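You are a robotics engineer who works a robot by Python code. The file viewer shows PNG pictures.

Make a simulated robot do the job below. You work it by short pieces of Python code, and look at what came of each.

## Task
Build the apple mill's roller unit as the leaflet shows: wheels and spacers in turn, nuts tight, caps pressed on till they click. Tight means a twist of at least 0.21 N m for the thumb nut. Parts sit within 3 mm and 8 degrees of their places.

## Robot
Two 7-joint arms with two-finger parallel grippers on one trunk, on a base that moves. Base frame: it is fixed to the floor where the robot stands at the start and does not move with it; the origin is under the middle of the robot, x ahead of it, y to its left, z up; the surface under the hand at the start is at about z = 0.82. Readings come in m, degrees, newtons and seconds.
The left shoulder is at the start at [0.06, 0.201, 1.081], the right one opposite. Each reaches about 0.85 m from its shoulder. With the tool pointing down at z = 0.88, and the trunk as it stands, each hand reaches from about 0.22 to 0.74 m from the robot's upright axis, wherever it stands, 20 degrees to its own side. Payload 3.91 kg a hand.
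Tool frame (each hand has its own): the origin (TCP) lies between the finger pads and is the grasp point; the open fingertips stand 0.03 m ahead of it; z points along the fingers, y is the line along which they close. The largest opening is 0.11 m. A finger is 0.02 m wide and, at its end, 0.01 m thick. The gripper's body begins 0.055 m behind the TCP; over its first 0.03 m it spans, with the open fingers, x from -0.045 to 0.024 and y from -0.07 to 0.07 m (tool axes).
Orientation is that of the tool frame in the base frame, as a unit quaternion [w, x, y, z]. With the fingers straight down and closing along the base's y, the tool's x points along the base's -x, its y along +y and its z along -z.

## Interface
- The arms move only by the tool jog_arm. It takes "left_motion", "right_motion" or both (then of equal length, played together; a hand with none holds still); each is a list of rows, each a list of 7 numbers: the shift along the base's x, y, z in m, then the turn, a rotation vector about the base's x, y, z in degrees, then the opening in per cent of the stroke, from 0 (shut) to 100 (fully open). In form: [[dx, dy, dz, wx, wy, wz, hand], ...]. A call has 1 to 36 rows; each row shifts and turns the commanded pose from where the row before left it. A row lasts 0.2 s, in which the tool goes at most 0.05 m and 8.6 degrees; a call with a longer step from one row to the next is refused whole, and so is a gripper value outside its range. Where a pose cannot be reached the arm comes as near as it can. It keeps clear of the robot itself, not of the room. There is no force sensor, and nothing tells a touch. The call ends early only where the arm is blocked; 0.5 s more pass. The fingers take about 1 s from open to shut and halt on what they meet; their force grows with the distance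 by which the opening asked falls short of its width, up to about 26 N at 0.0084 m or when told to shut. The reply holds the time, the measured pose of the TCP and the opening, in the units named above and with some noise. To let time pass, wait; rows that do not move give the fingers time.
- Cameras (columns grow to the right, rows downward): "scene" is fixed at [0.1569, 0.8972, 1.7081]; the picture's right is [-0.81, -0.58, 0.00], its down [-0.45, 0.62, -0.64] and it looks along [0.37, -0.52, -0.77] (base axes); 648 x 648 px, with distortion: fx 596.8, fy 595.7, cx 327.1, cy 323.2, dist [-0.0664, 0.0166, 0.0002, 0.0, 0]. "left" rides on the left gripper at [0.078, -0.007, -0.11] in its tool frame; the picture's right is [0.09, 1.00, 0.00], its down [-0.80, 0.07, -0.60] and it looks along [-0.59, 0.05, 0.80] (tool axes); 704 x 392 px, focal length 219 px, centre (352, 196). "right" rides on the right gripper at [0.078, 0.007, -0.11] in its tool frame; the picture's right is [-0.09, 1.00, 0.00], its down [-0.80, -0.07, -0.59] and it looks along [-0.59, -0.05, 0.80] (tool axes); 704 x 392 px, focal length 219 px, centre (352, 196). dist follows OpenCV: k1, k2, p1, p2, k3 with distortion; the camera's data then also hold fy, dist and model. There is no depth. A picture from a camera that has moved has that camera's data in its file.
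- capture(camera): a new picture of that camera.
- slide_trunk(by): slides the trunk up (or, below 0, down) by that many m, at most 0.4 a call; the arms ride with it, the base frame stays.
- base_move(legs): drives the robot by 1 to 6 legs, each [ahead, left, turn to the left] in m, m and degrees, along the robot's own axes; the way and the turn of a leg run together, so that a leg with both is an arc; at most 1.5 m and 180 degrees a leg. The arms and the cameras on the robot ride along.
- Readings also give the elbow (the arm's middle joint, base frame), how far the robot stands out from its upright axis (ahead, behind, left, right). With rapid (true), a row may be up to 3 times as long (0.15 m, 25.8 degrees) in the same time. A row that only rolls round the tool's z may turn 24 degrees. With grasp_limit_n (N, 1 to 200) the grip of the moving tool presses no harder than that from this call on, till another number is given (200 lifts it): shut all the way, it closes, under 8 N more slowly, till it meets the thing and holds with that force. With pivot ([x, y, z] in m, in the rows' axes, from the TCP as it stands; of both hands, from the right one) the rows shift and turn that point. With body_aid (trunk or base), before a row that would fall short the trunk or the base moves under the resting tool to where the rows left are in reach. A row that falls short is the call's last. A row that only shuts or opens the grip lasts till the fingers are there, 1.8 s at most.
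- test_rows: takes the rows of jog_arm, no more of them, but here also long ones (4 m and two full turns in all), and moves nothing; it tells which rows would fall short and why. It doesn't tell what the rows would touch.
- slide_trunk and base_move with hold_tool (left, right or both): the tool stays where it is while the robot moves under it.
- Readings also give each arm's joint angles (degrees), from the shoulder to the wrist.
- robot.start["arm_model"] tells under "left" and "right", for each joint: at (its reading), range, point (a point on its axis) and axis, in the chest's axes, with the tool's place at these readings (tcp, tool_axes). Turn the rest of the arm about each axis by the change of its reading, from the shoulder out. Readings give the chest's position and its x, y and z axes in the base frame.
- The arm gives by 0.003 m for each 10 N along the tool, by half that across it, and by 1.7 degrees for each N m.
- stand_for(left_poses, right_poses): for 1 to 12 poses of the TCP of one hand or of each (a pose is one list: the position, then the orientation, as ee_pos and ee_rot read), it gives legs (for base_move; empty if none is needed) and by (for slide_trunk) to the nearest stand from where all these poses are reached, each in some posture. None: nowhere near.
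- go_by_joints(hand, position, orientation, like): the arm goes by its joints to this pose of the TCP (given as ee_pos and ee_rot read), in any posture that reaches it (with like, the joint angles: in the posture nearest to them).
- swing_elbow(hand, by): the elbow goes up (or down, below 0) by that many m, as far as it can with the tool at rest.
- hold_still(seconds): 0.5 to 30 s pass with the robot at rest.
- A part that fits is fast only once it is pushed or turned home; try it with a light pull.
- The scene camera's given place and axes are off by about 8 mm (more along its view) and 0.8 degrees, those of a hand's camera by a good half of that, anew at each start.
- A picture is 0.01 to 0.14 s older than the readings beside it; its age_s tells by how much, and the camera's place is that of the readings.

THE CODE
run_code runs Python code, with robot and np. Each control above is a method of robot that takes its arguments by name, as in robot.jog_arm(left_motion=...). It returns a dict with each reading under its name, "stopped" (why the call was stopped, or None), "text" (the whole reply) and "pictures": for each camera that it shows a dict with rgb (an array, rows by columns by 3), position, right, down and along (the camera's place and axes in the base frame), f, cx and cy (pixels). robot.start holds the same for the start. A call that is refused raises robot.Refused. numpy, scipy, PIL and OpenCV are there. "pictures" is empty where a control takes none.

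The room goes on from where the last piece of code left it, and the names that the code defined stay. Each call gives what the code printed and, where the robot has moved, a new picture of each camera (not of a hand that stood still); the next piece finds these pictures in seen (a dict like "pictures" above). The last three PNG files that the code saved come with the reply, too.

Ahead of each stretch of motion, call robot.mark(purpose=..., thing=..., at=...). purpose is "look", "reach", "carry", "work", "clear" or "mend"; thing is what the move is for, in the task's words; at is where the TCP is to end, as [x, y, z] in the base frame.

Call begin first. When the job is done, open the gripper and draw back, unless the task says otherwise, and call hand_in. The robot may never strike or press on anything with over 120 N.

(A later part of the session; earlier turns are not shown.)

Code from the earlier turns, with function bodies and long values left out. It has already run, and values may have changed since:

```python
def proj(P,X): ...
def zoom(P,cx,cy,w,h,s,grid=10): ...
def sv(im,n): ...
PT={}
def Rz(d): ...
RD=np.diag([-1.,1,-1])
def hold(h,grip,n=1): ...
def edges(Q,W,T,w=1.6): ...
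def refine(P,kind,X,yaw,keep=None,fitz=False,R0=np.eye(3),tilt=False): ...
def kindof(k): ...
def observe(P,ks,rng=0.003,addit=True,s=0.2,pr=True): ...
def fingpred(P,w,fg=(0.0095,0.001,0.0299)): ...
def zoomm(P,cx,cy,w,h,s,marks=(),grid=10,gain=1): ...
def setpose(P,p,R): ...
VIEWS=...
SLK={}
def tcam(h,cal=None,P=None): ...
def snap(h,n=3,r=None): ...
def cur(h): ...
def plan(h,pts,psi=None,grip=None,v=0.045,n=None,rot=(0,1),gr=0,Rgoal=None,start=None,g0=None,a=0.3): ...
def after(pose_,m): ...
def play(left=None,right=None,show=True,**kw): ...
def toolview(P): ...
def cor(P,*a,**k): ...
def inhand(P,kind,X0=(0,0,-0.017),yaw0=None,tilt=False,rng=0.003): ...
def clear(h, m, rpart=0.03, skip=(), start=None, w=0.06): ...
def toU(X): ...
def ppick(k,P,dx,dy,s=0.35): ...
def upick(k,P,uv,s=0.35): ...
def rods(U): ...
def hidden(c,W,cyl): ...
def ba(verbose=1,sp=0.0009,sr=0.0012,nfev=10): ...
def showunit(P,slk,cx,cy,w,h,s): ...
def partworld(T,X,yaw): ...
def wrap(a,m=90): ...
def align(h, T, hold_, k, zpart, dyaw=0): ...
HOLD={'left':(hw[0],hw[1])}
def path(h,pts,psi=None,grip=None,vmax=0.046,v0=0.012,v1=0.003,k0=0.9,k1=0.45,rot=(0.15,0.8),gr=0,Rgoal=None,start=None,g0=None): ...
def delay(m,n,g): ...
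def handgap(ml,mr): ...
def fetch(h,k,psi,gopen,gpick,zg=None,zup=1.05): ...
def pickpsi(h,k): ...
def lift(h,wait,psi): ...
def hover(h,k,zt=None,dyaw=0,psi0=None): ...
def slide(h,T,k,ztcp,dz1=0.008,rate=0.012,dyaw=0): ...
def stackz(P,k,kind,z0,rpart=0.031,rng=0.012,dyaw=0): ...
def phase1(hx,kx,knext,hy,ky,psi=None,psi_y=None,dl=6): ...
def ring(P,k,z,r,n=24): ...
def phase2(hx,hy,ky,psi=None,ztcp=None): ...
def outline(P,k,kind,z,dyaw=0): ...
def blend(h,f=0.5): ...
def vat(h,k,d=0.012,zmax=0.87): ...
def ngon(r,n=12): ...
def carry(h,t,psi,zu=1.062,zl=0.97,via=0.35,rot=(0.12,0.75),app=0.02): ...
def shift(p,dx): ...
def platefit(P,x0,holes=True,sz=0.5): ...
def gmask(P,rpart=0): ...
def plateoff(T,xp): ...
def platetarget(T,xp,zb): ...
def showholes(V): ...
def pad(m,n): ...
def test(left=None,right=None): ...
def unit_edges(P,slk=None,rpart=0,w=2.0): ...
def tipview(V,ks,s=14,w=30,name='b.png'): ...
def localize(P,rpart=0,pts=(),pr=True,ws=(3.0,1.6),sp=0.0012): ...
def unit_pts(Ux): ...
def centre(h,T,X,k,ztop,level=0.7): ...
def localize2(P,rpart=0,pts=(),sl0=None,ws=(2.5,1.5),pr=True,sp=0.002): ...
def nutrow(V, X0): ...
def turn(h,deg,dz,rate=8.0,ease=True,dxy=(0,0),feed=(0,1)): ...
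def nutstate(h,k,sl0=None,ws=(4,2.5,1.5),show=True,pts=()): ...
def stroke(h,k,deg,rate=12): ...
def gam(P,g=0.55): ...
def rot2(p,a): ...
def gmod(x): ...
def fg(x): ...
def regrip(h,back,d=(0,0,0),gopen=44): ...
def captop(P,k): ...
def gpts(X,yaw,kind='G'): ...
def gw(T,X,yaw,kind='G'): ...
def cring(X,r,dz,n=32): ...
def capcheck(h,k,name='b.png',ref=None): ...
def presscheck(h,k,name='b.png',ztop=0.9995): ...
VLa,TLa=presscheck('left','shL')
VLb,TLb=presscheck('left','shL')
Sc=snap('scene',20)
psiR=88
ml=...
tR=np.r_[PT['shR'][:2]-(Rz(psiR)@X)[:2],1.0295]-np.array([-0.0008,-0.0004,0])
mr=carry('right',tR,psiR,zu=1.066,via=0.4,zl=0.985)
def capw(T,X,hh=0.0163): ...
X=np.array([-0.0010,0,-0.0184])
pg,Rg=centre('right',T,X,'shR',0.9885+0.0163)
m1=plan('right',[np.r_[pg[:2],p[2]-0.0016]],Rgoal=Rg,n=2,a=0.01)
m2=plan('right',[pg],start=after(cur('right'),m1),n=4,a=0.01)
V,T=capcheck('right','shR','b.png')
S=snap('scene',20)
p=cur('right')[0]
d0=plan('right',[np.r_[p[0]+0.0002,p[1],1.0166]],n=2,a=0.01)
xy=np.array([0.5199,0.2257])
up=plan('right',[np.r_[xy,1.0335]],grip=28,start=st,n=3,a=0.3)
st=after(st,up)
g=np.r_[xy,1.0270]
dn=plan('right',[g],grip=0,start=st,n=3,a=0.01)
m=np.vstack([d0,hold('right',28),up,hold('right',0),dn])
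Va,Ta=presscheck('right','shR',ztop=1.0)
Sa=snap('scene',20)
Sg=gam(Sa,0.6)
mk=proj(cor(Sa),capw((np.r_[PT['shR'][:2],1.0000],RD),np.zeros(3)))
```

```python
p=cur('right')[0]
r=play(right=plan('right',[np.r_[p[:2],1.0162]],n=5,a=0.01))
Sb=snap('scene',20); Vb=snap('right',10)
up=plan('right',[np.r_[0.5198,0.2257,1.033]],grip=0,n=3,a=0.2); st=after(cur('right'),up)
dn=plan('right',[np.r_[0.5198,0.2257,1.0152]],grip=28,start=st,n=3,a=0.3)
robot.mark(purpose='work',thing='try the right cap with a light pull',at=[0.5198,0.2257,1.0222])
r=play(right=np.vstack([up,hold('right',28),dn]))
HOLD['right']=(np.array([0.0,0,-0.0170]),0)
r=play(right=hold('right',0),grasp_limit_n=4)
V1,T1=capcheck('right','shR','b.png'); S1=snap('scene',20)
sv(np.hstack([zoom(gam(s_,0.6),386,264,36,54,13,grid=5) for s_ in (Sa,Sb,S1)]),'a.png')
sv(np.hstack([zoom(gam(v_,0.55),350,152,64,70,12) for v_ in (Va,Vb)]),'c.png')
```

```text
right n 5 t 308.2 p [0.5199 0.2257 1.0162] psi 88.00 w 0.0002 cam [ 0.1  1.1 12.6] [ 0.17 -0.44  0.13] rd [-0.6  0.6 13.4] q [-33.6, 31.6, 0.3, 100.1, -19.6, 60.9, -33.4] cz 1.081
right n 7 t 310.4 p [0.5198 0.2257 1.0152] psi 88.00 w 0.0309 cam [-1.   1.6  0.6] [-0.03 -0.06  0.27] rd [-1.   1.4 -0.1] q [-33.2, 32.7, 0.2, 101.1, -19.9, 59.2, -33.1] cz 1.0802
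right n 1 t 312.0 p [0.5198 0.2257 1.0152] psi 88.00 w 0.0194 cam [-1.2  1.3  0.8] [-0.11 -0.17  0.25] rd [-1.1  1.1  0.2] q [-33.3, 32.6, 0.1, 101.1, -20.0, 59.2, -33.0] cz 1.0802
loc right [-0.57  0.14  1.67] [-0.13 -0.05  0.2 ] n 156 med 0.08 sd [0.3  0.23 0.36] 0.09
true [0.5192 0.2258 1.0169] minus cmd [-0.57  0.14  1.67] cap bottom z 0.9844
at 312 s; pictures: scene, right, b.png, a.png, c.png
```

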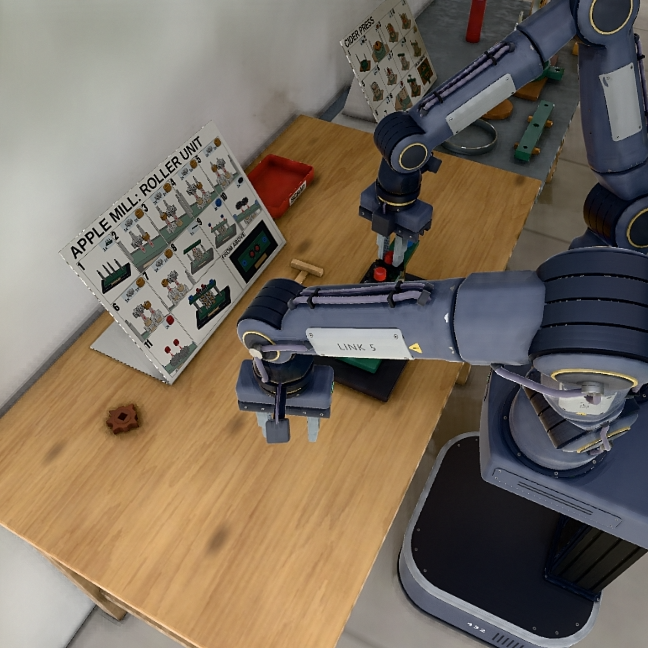

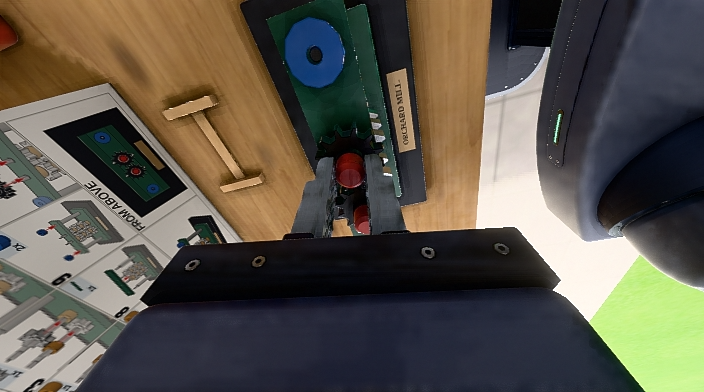

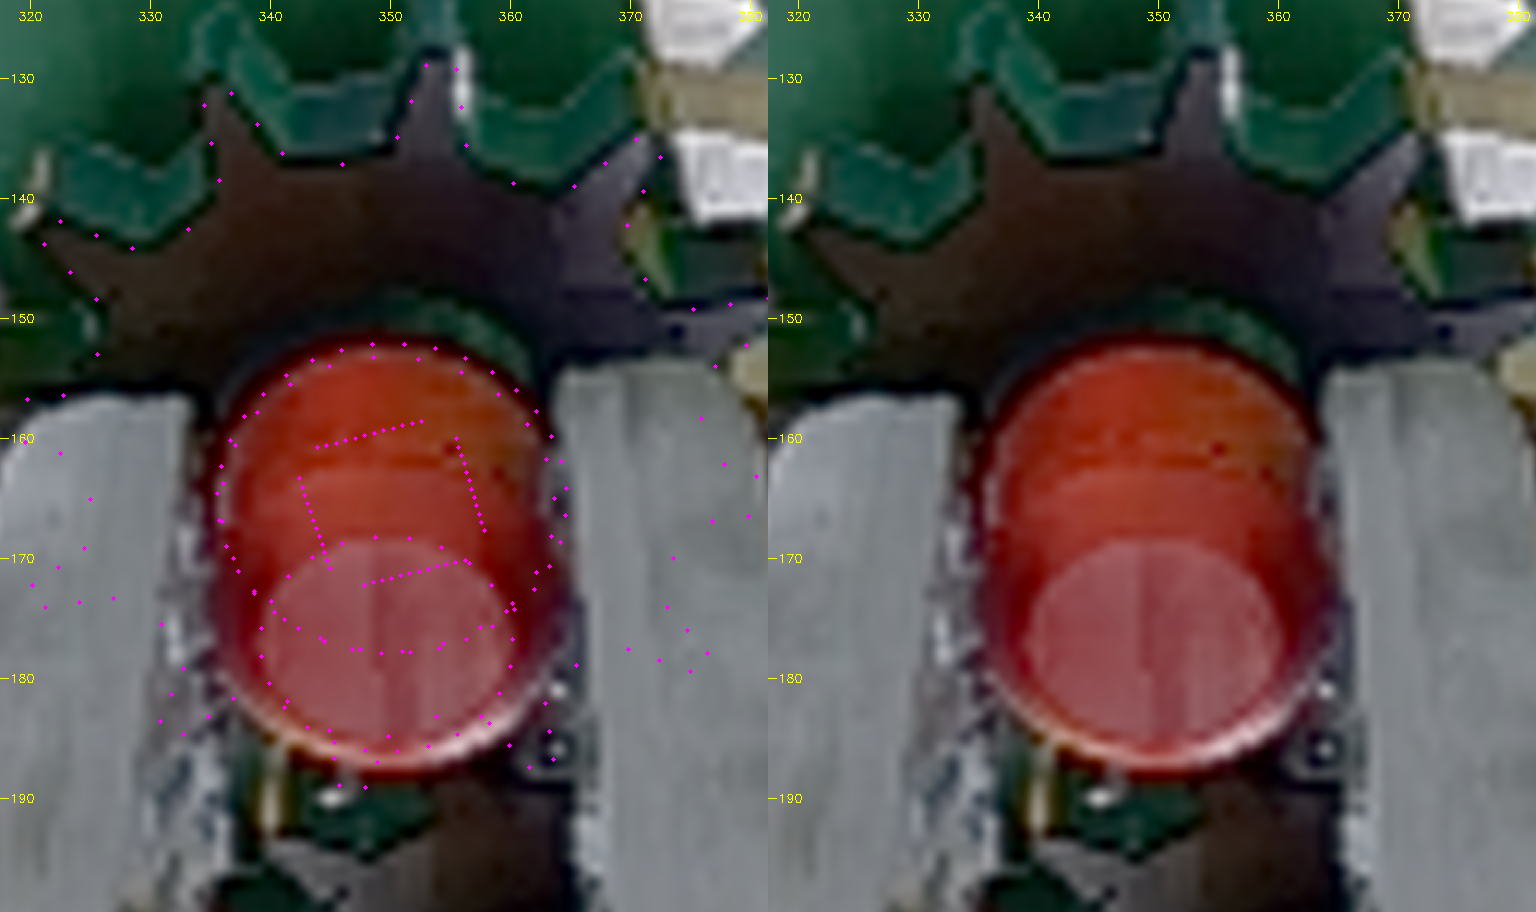

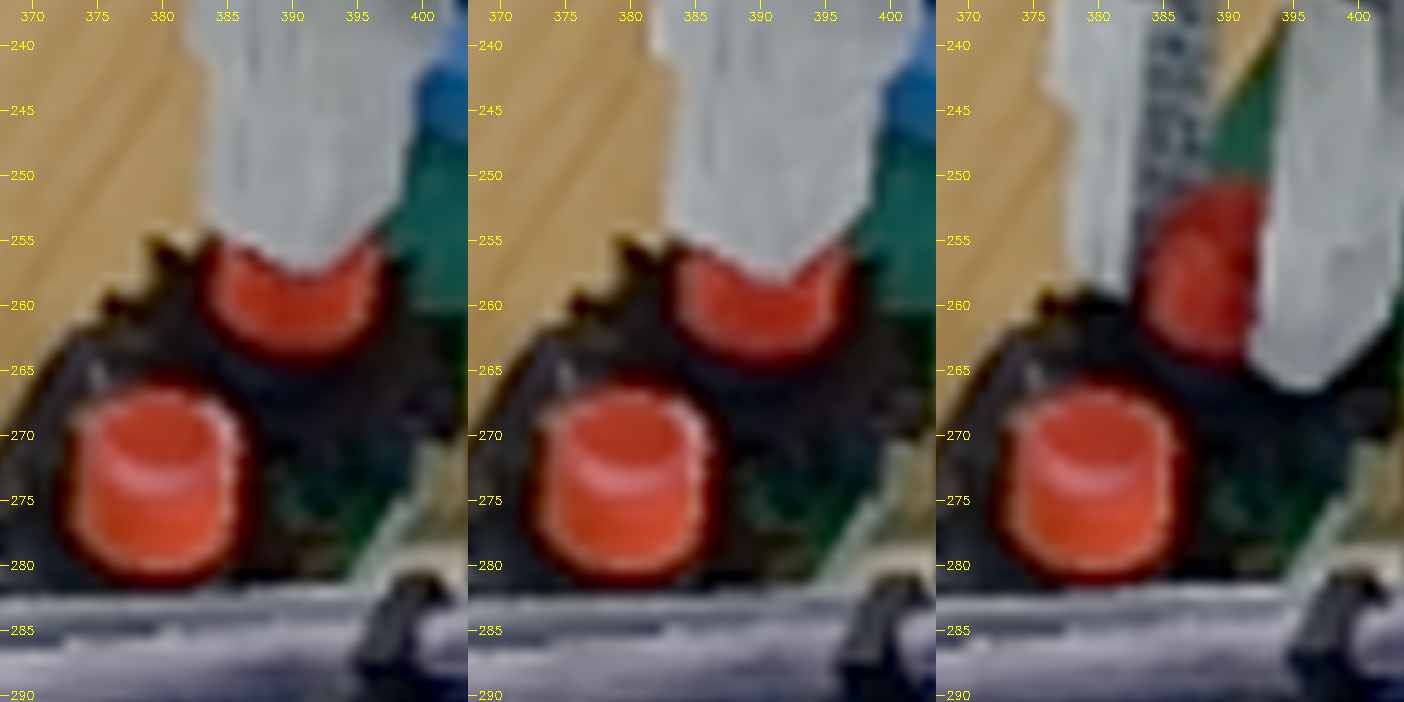

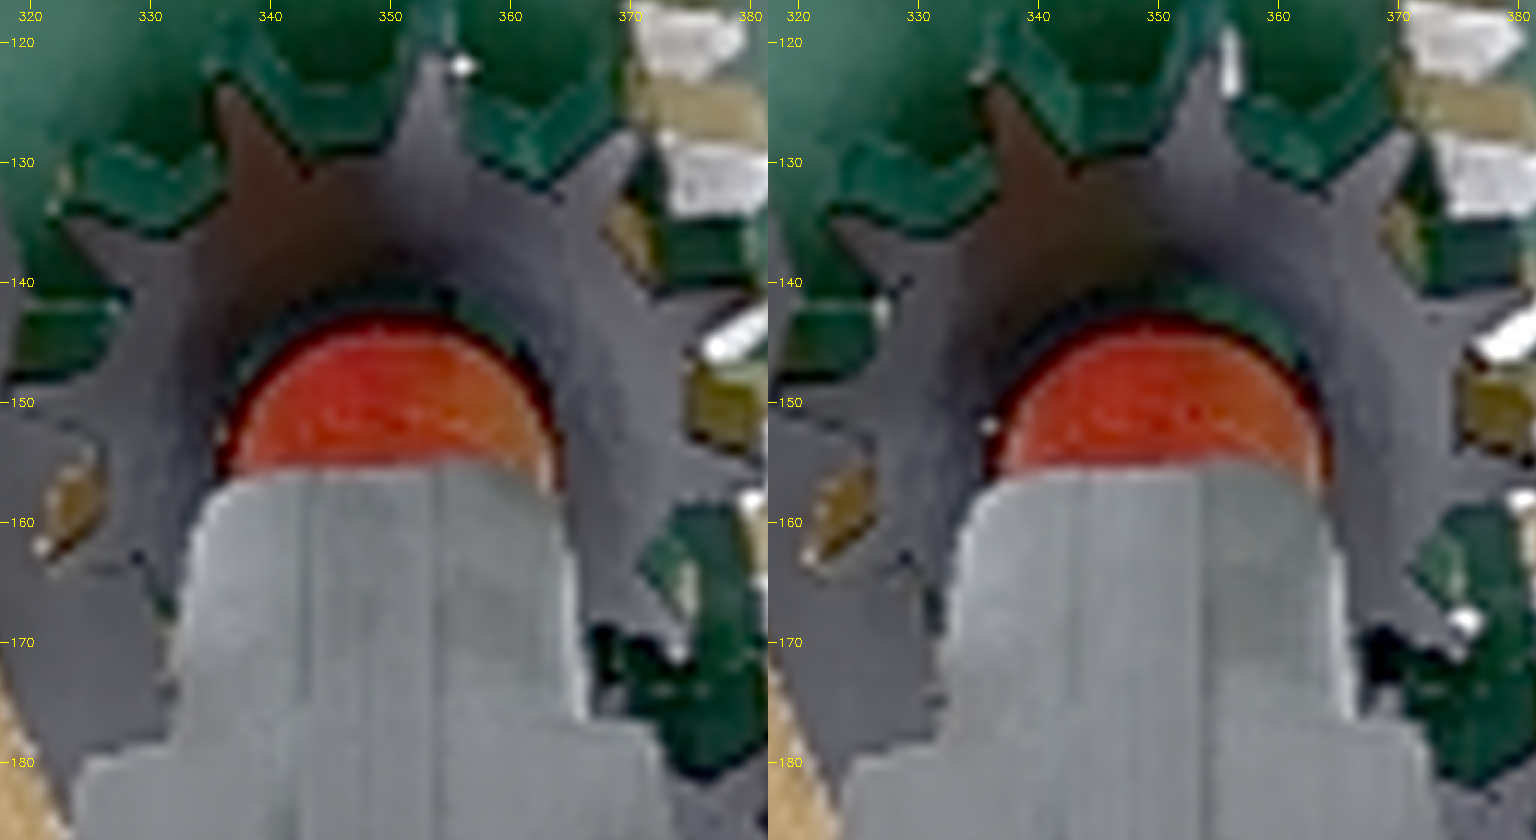

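```python
p=cur('right')[0]
r=play(right=plan('right',[p+[0,0,0.007]],n=4,a=0.01))
V2,T2=capcheck('right','shR','b.png'); S2=snap('scene',20)
sv(np.hstack([zoom(gam(s_,0.6),386,264,40,54,16,grid=5) for s_ in (S1,S2)]),'a.png')
```

```text
right n 4 t 313.4 p [0.5198 0.2257 1.0222] psi 88.00 w 0.0193 cam [-1.5  1.   2.1] [-0.12 -0.11  0.24] rd [-1.8 -0.1  2.2] q [-33.5, 31.8, 0.4, 100.7, -19.7, 60.5, -33.1] cz 1.0802
loc right [-1.14  0.    2.71] [-0.06 -0.08  0.23] n 158 med 0.09 sd [0.31 0.24 0.37] 0.09
true [0.5187 0.2257 1.0249] minus cmd [-1.14  0.    2.71] cap bottom z 0.9924
at 313 s; pictures: scene, right, b.png, a.png
```

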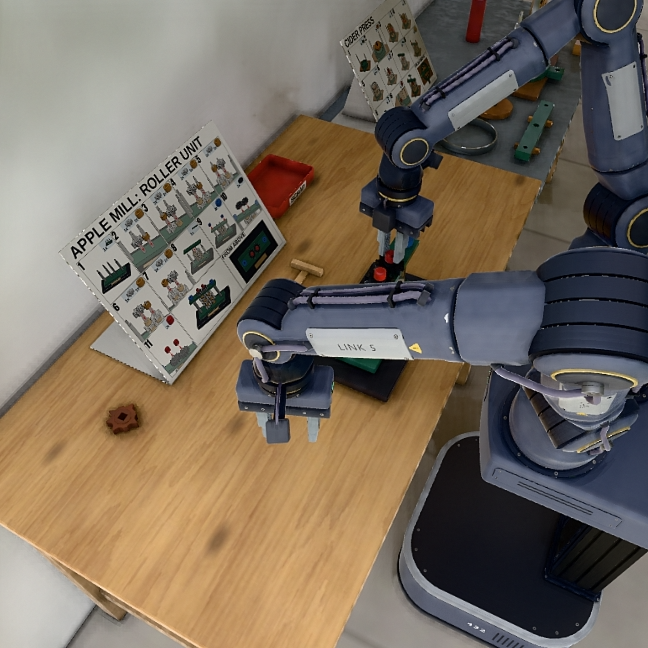

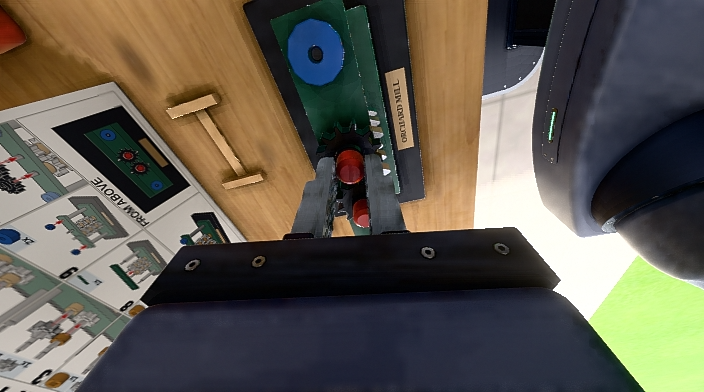

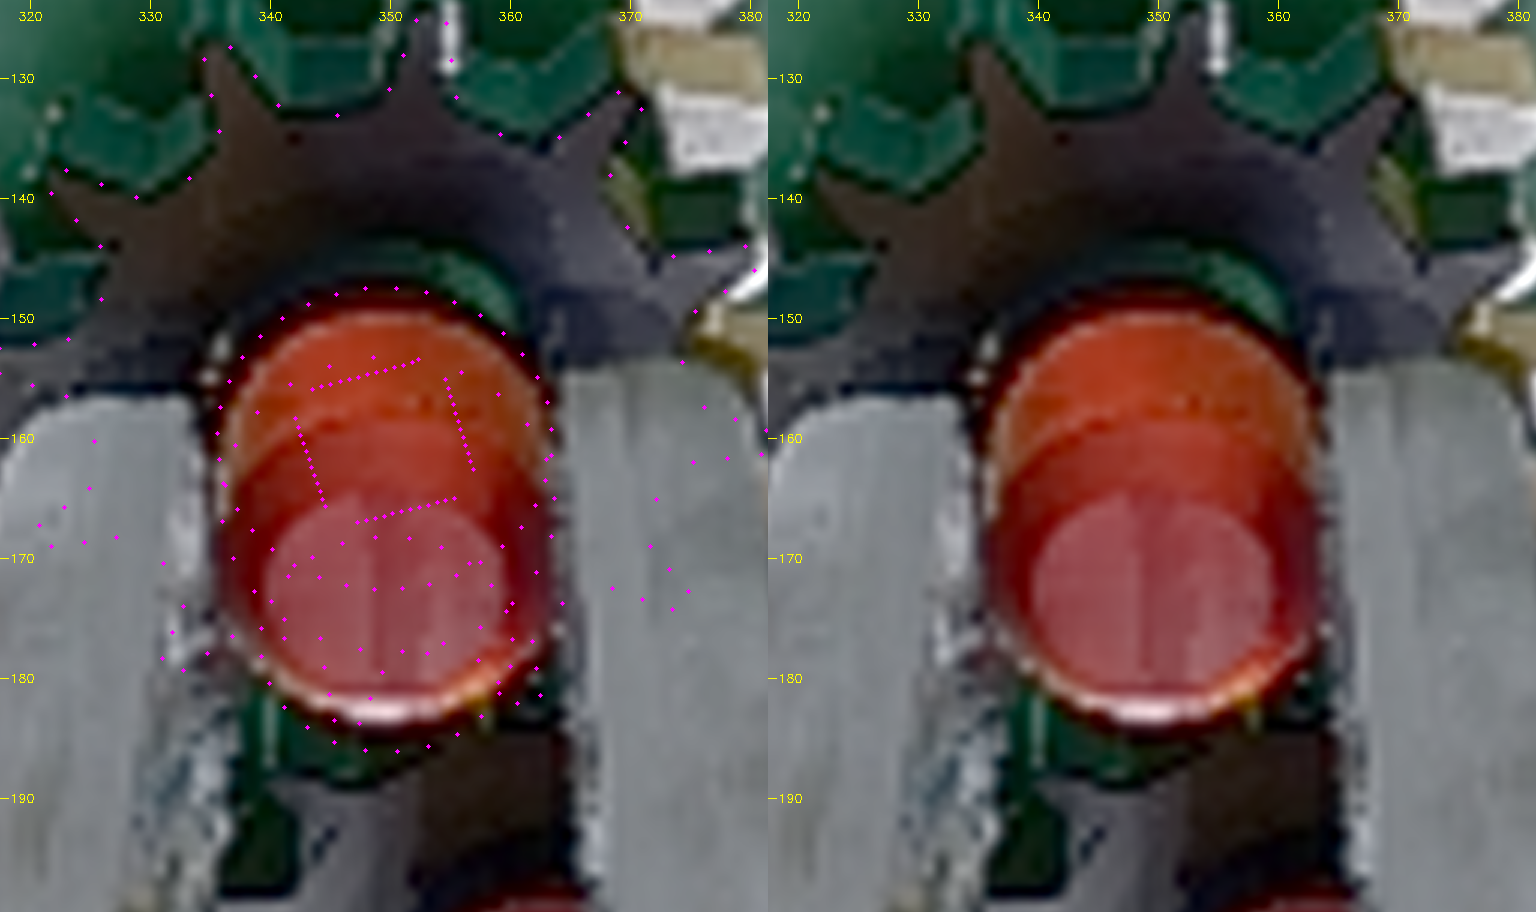

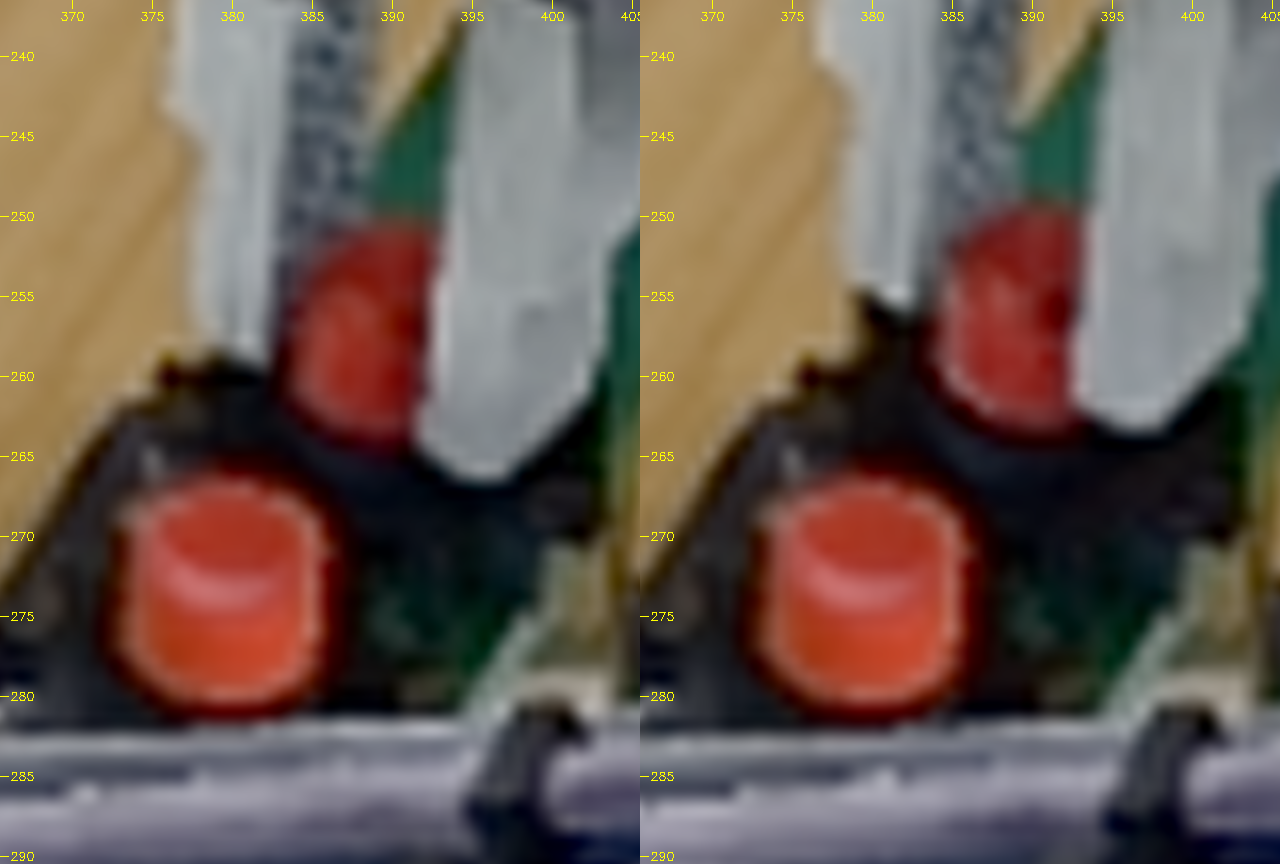

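```python
def redmap(P):
    f=P['f32'].astype(float); return f
def edge_v(P,u0,u1,v0,v1,sign):
    # sub-pixel row of the strongest luminance step (per column), averaged
    g=P['f32'].astype(float)@np.array([0.6,0.3,0.1]); out=[]
    for u in range(u0,u1+1):
        c=g[v0-1:v1+2,u]; d=sign*np.diff(c); k=int(np.argmax(d[1:-1]))+1; w=np.clip(d[k-1:k+2],0,None)
        out.append(v0-1+0.5+(w*np.arange(k-1,k+2)).sum()/w.sum())
    return np.round(np.mean(out),2)
for n_,s_ in (('touch',Sa),('press',Sb),('weak grip',S1),('pulled',S2)):
    print(n_,'R bottom',edge_v(s_,387,390,261,266,-1),'L bottom',edge_v(s_,377,381,278,281,-1),'L top',edge_v(s_,378,382,264,268,1))
print('left after its pull: L bottom',edge_v(Sc,377,378,278,282,-1),' now',edge_v(S2,377,378,278,281,-1))
for n_,v_,z0 in (('L touch',VLa,0.003),('L press',VLb,0.0128),('R touch',Va,0.0044),('R press',Vb,0.014)):
    def loc3(P,sl0):
        c0=P['cmd']; setpose(P,c0[0]+sl0,c0[1]); T_=localize2(P,0.03,pr=False); T_=localize2(P,0.03,sl0=SLK[id(P)],pr=False); setpose(P,*c0); return T_
    T_=loc3(v_,np.array([0,0,z0])); print(n_,T_[0].round(5),np.round(np.degrees(T_[1][:2,2]),2))
lv=[v for v in VIEWS if v['cam']=='left' and abs(v['cmd'][0][2]-1.0235)<1e-4]
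for v_ in lv:
    T_=localize2(v_,0.03,pr=False); print('left at pull pose, w',v_['w'],T_[0].round(5),np.round(np.degrees(T_[1][:2,2]),2))
```

```text
touch R bottom 262.96 L bottom 280.35 L top 266.57
press R bottom 263.48 L bottom 280.35 L top 266.57
weak grip R bottom 263.49 L bottom 280.29 L top 266.57
pulled R bottom 262.74 L bottom 280.35 L top 266.57
left after its pull: L bottom 280.21  now 280.15
L touch [0.5106 0.2713 1.031 ] [0.08 0.06]
Traceback (most recent call last):
  File "code127", line 16, in <module>
    T_=loc3(v_,np.array([0,0,z0])); print(n_,T_[0].round(5),np.round(np.degrees(T_[1][:2,2]),2))
  File "code127", line 15, in loc3
    c0=P['cmd']; setpose(P,c0[0]+sl0,c0[1]); T_=localize2(P,0.03,pr=False); T_=localize2(P,0.03,sl0=SLK[id(P)],pr=False); setpose(P,*c0); return T_
                 ~~~~~~~^^^^^^^^^^^^^^^^^^^
  File "code20", line 5, in setpose
    Rm,pm=mount(P['cam']); P['position']=p+R@pm; P['right'],P['down'],P['along']=(R@Rm).T; P['cmd']=(p.copy(),R.copy())
          ~~~~~^^^^^^^^^^
  File "code8", line 5, in mount
    r=np.array([sg*s5,c5,0]); a=np.array([-np.sin(T_)*c5,sg*np.sin(T_)*s5,np.cos(T_)]); d=np.cross(a,r)
                                           ~~~~~~^^^^
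ValueError: setting an array element with a sequence. The requested array has an inhomogeneous shape after 2 dimensions. The detected shape was (2, 3) + inhomogeneous part.
at 313 s; pictures: none, as the robot has not moved
```

```python
T_=np.radians(36.35)
def loc3(P,sl0):
    c0=P['cmd']; setpose(P,c0[0]+sl0,c0[1]); TT=localize2(P,0.03,pr=False); TT=localize2(P,0.03,sl0=SLK[id(P)],pr=False); setpose(P,*c0); return TT
for n_,v_,z0 in (('L touch',VLa,0.003),('L press',VLb,0.0128),('R touch',Va,0.0044),('R press',Vb,0.0135)):
    TT=loc3(v_,np.array([0,0,z0])); print(n_,TT[0].round(5),np.round(np.degrees(TT[1][:2,2]),2))
lv=[v for v in VIEWS if v['cam']=='left' and abs(v['cmd'][0][2]-1.0235)<1e-4]
for v_ in lv:
    TT=localize2(v_,0.03,pr=False); print('left at pull pose, w',v_['w'],TT[0].round(5),np.round(np.degrees(TT[1][:2,2]),2))
for k in ('shL','shR'):
    print(k,[ (z,proj(cor(S2),capw((np.r_[PT[k][:2],z],RD),np.zeros(3)))[:,1].max().round(2)) for z in (1.0,1.001)])
# all left views with the cap in the fingers on the pin
for i,v_ in enumerate(VIEWS):
    if v_['cam']=='left' and abs(v_['cmd'][0][1]-0.2712)<0.001 and v_['cmd'][0][2]>1.0 and id(v_) in SLK and i>len(VIEWS)-70:
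        print(i,v_['cmd'][0].round(4),v_['w'],np.round(SLK[id(v_)][:3]*1e3,2),'cap top near edge',edge_v(v_,345,349,166,174,-1),'bottom',edge_v(v_,345,349,145,159,1))
```

```text
L touch [0.5106 0.2713 1.031 ] [0.08 0.06]
L press [0.5106 0.271  1.031 ] [0.34 0.14]
R touch [0.5193 0.2259 1.0314] [ 0.1  -0.04]
R press [0.5195 0.2262 1.0302] [0.36 0.08]
shL [(1.0, np.float64(281.01)), (1.001, np.float64(280.6))]
shR [(1.0, np.float64(264.03)), (1.001, np.float64(263.61))]
117 [0.5115 0.2721 1.0296] 0.0187 [ 0.36 -0.24 -1.09] cap top near edge 169.68 bottom 154.21
at 313 s; pictures: none, as the robot has not moved
```

```python
p=cur('right')[0]
dn=plan('right',[np.r_[0.5199,0.2257,1.0160]],grip=26,n=2,a=0.01)
robot.mark(purpose='mend',thing='lift the right cap clear of its pin',at=[0.5199,0.2257,1.039])
r=play(right=np.vstack([hold('right',26),dn]))
S3=snap('scene',20); print('loose cap: R bottom',edge_v(S3,387,390,261,266,-1))
r=play(right=hold('right',0),grasp_limit_n=200)
V3,T3=capcheck('right','shR','c.png'); print('top near edge',edge_v(V3,347,351,163,173,1),edge_v(V3,347,351,146,157,1))
r=play(right=plan('right',[cur('right')[0]+[0,0,0.023]],n=4,a=0.3))
V4,T4=capcheck('right','shR','b.png'); print('top near edge',edge_v(V4,347,351,163,173,1),edge_v(V4,347,351,146,157,1))
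S4=snap('scene',20); sv(np.hstack([zoom(gam(s_,0.6),386,258,40,58,15,grid=5) for s_ in (S3,S4)]),'a.png')
```

```text
right n 3 t 314.8 p [0.5199 0.2257 1.016 ] psi 88.00 w 0.0283 cam [-1.3  1.9  1.5] [-0.1  -0.01  0.38] rd [-0.4  1.2  1.4] q [-33.3, 32.6, 0.2, 100.9, -19.9, 59.5, -33.0] cz 1.0802
loose cap: R bottom 262.94
right n 1 t 315.6 p [0.5199 0.2257 1.016 ] psi 88.00 w 0.0185 cam [-1.3  2.   2.3] [-0.21 -0.02  0.25] rd [-1.7  0.1  2. ] q [-33.4, 32.5, 0.2, 101.0, -19.9, 59.6, -32.9] cz 1.0802
loc right [-1.18  0.61  2.46] [-0.19  0.01  0.24] n 158 med 0.08 sd [0.3  0.27 0.36] 0.09
true [0.5187 0.2263 1.0185] minus cmd [-1.18  0.61  2.46] cap bottom z 0.9860
top near edge 168.5 151.6
right n 4 t 316.9 p [0.5199 0.2257 1.039 ] psi 88.00 w 0.0186 cam [-0.6  1.6  1. ] [-0.29  0.05  0.25] rd [-0.1  1.4 -0.5] q [-33.7, 30.8, 0.8, 98.9, -19.3, 63.5, -33.6] cz 1.0802
loc right [-0.43  0.53  1.44] [-0.22 -0.04  0.23] n 173 med 0.1 sd [0.27 0.3  0.4 ] 0.09
true [0.5195 0.2262 1.0404] minus cmd [-0.43  0.53  1.44] cap bottom z 1.0079
top near edge 168.6 149.77
at 317 s; pictures: scene, right, c.png, b.png, a.png
```

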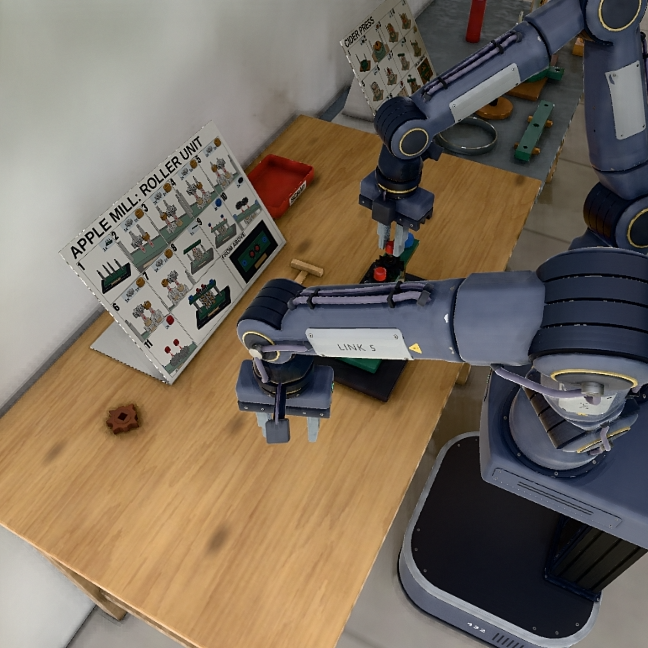

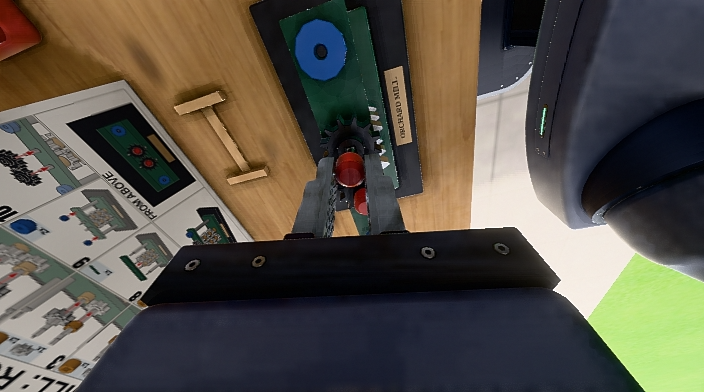

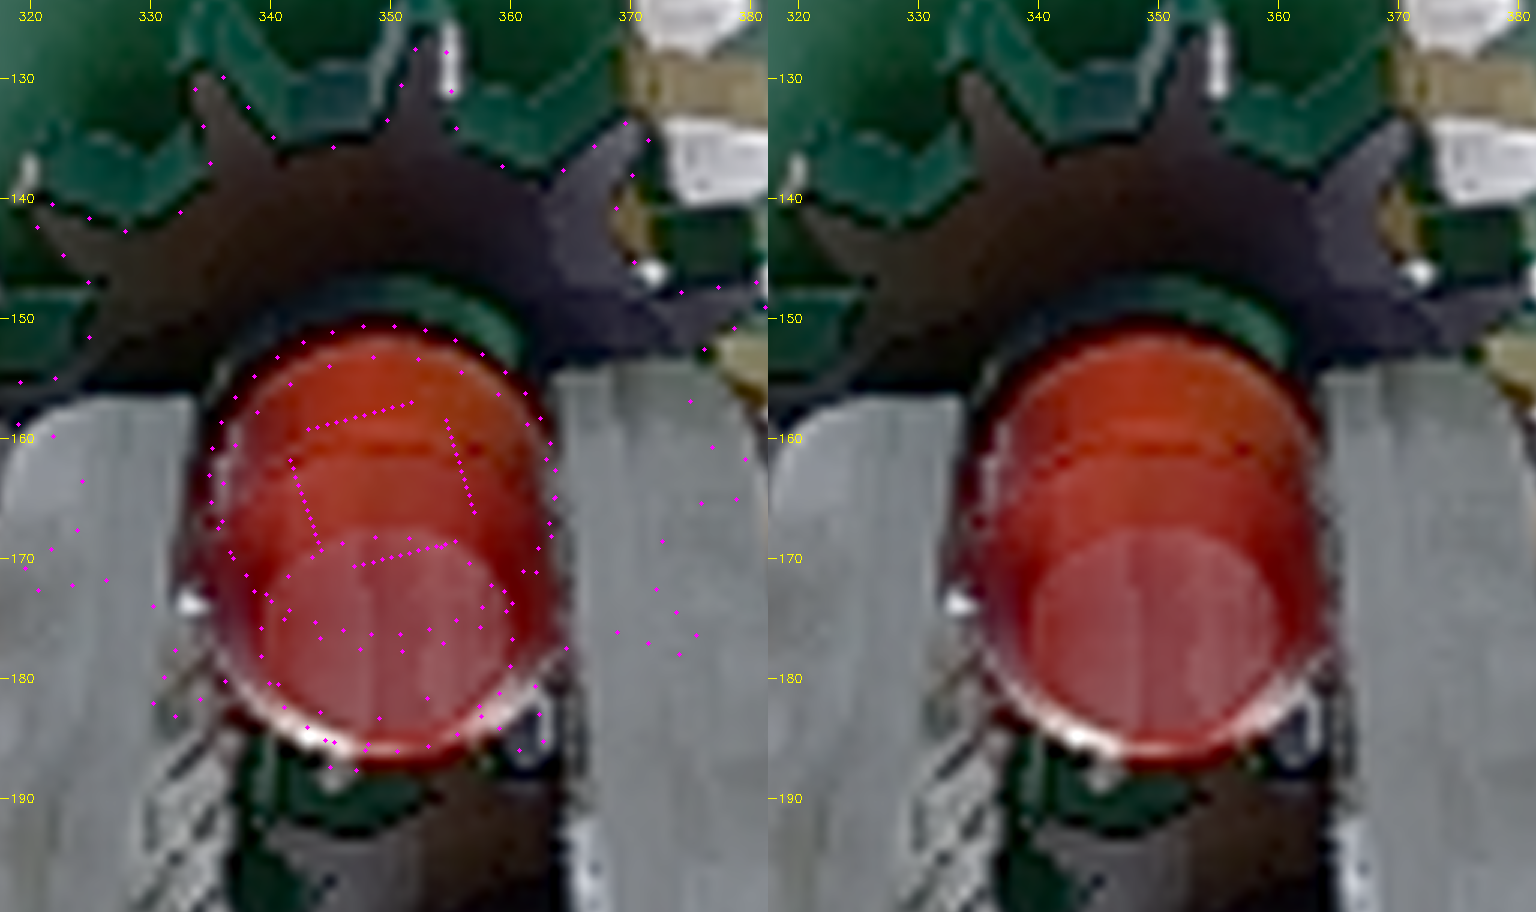

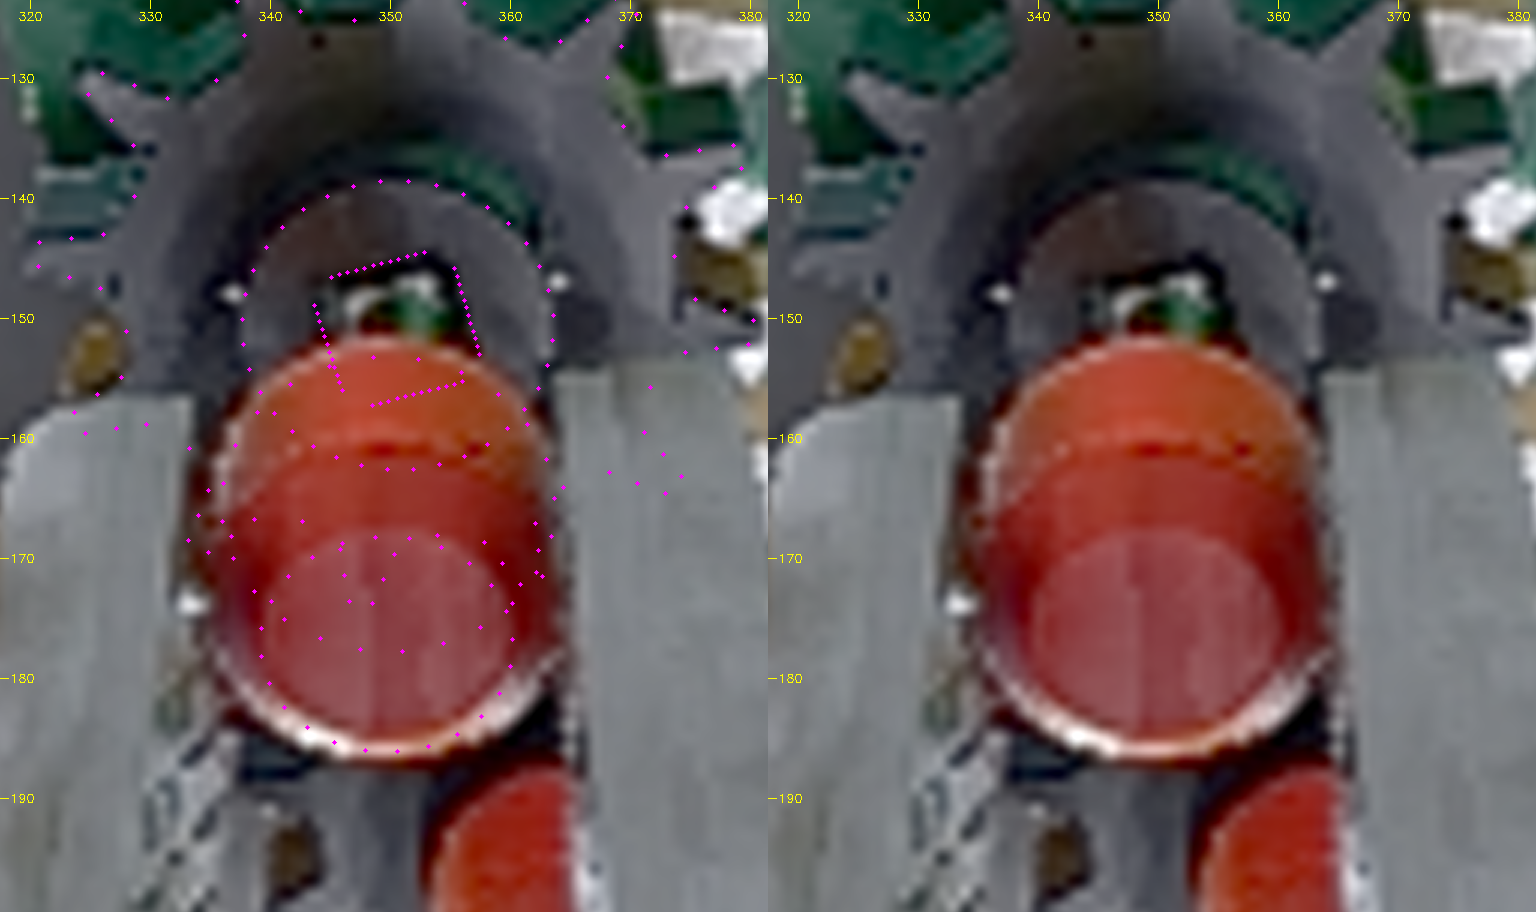

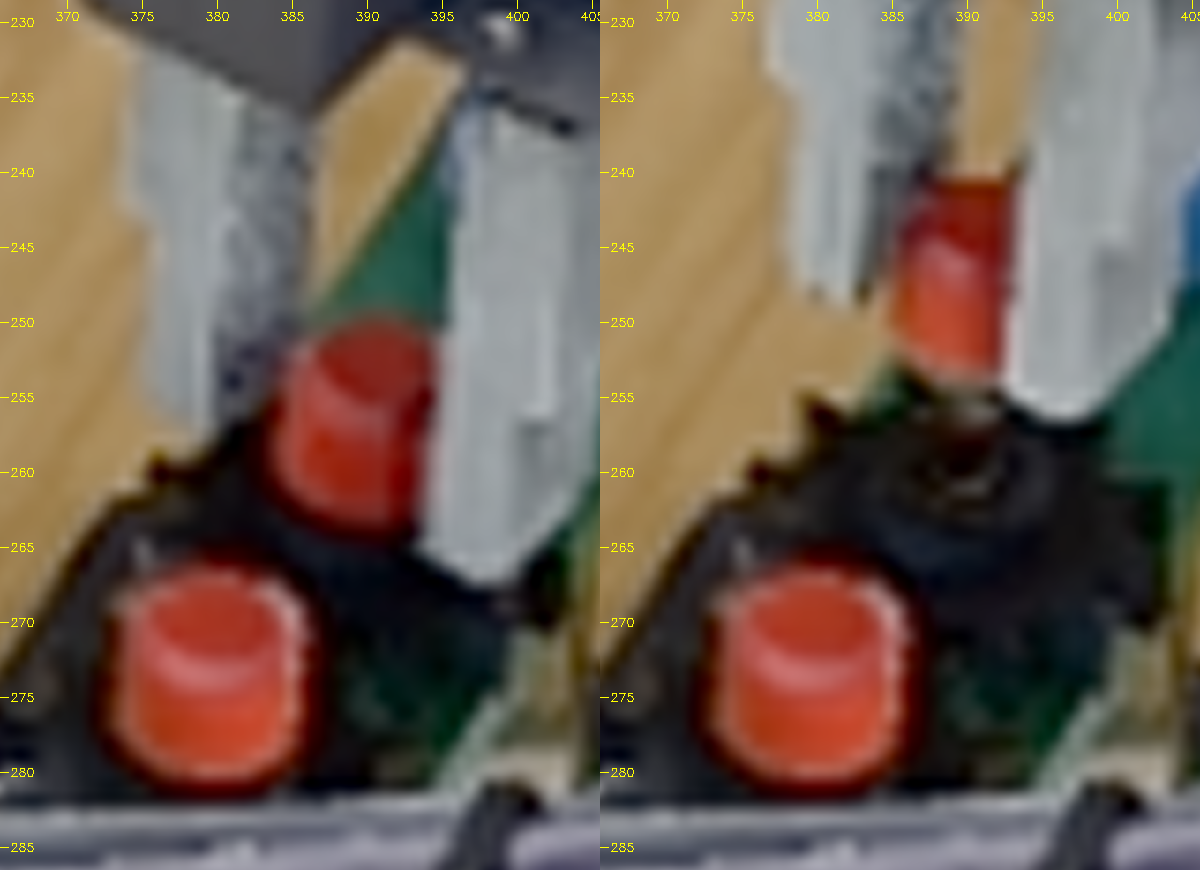

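```python
p=cur('right')[0]
m1=path('right',[np.r_[p[0]+0.0001,p[1]-0.0001,1.0160]],vmax=0.006,v0=0.004,k0=0.4,v1=0.002,k1=0.2)
m2=plan('right',[np.r_[p[0]+0.0001,p[1]-0.0001,1.0090]],start=after(cur('right'),m1),n=4,a=0.01)
m=np.vstack([m1,m2]); print(np.round(m[:,2],4))
robot.mark(purpose='work',thing='press the right cap home',at=[float(p[0]),float(p[1]),1.009])
r=play(right=m)
V5=snap('right',12); TT=loc3(V5,np.array([0,0,0.007])); print(TT[0],np.round(np.degrees(TT[1][:2,2]),2))
S5=snap('scene',20); print('R bottom',edge_v(S5,387,390,261,266,-1))
sv(np.hstack([zoom(gam(s_,0.6),386,264,40,54,15,grid=5) for s_ in (S3,S5)]),'a.png')
sv(np.hstack([zoom(gam(v_,0.55),350,162,64,76,12) for v_ in (V3,V5)]),'b.png')
```

```text
[-0.0042 -0.0046 -0.0039 -0.0033 -0.0027 -0.0023 -0.0019 -0.0017 -0.0018 -0.0018 -0.0017]
right n 11 t 319.3 p [0.52   0.2256 1.009 ] psi 88.00 w 0.0188 cam [-1.2  1.6  6.9] [-0.12 -0.31  0.21] rd [-1.1  0.8  6.5] q [-33.2, 32.8, 0.4, 101.0, -20.2, 59.2, -32.8] cz 1.0805
[0.5193 0.2262 1.017 ] [ 0.16 -0.14]
R bottom 263.5
at 319 s; pictures: scene, right, a.png, b.png
```

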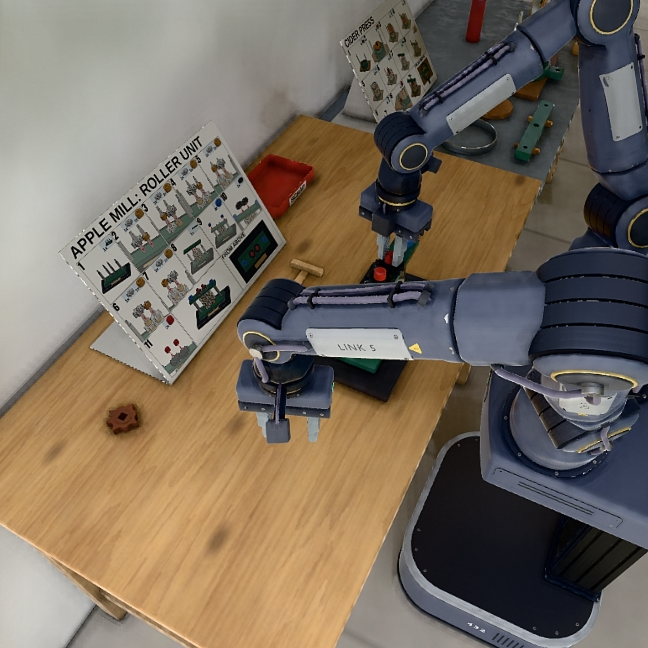

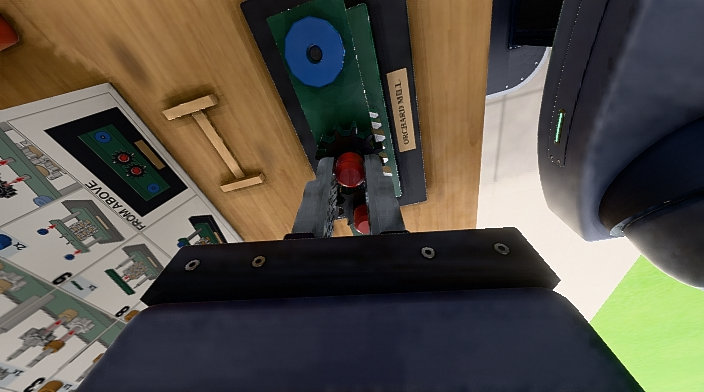

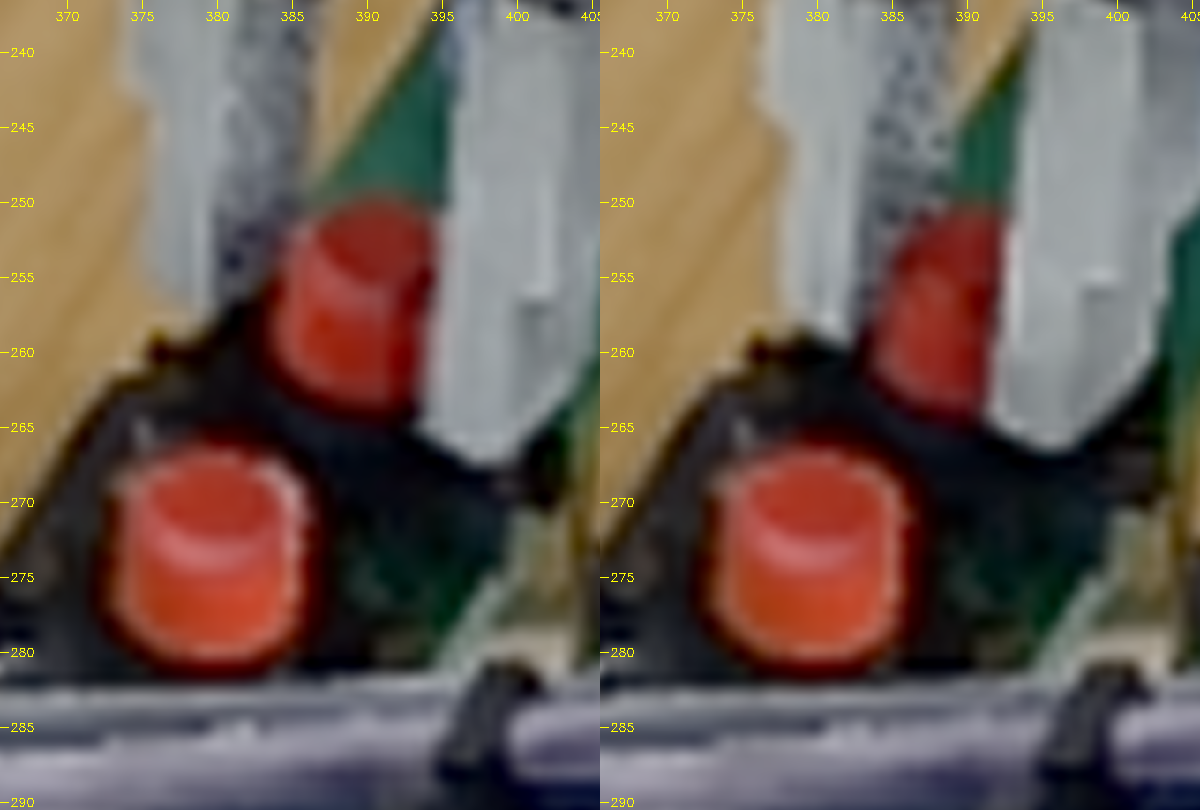

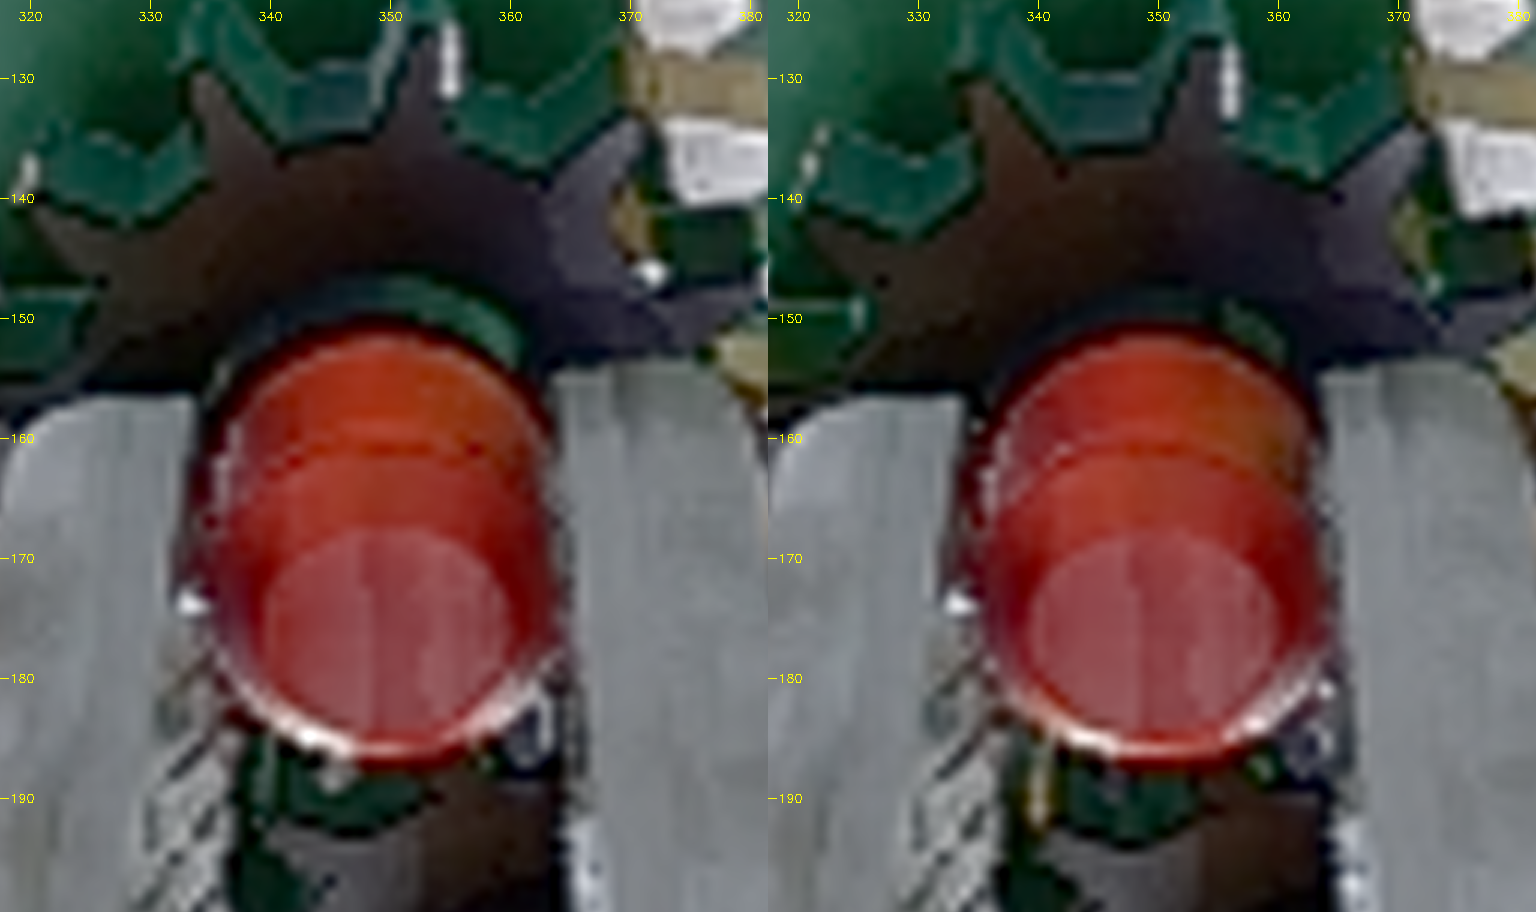

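```python
p=cur('right')[0]
robot.mark(purpose='work',thing='try the right cap with a light pull',at=[float(p[0]),float(p[1]),1.0185])
r=play(right=plan('right',[np.r_[p[:2],1.0140]],n=2,a=0.01))
r=play(right=hold('right',0),grasp_limit_n=2)
V6=snap('right',12); TT=loc3(V6,np.array([0,0,0.002])); print(TT[0],TT[0]-cur('right')[0],np.round(np.degrees(TT[1][:2,2]),2))
S6=snap('scene',20); print('R bottom',edge_v(S6,387,390,261,266,-1))
def fgap(P): return edge_v({'f32':P['f32'].transpose(1,0,2)},157,159,330,337,-1),edge_v({'f32':P['f32'].transpose(1,0,2)},156,158,361,367,1)
print('finger edges: full',fgap(V5),'4N',fgap(V1),fgap(V2),'now',fgap(V6))
sv(np.hstack([zoom(gam(v_,0.55),350,162,64,76,12) for v_ in (V5,V6)]),'b.png')
```

```text
right n 2 t 319.9 p [0.52   0.2256 1.014 ] psi 88.00 w 0.0186 cam [-1.7  1.6  2.3] [-0.19 -0.1   0.23] rd [-1.   0.8  1.3] q [-33.1, 32.7, 0.4, 101.0, -20.0, 59.3, -33.0] cz 1.0801
right n 1 t 320.6 p [0.52   0.2256 1.014 ] psi 88.00 w 0.019 cam [-1.7  1.6  2.3] [-0.2  -0.16  0.26] rd [-1.1  0.8  1.3] q [-33.1, 32.6, 0.4, 101.2, -20.1, 59.2, -32.9] cz 1.0801
[0.5193 0.2263 1.0168] [-0.0007  0.0007  0.0028] [ 0.06 -0.16]
R bottom 263.49
finger edges: full (np.float64(333.54), np.float64(364.06)) 4N (np.float64(332.97), np.float64(363.95)) (np.float64(333.19), np.float64(364.26)) now (np.float64(333.93), np.float64(364.34))
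at 321 s; pictures: scene, b.png
```

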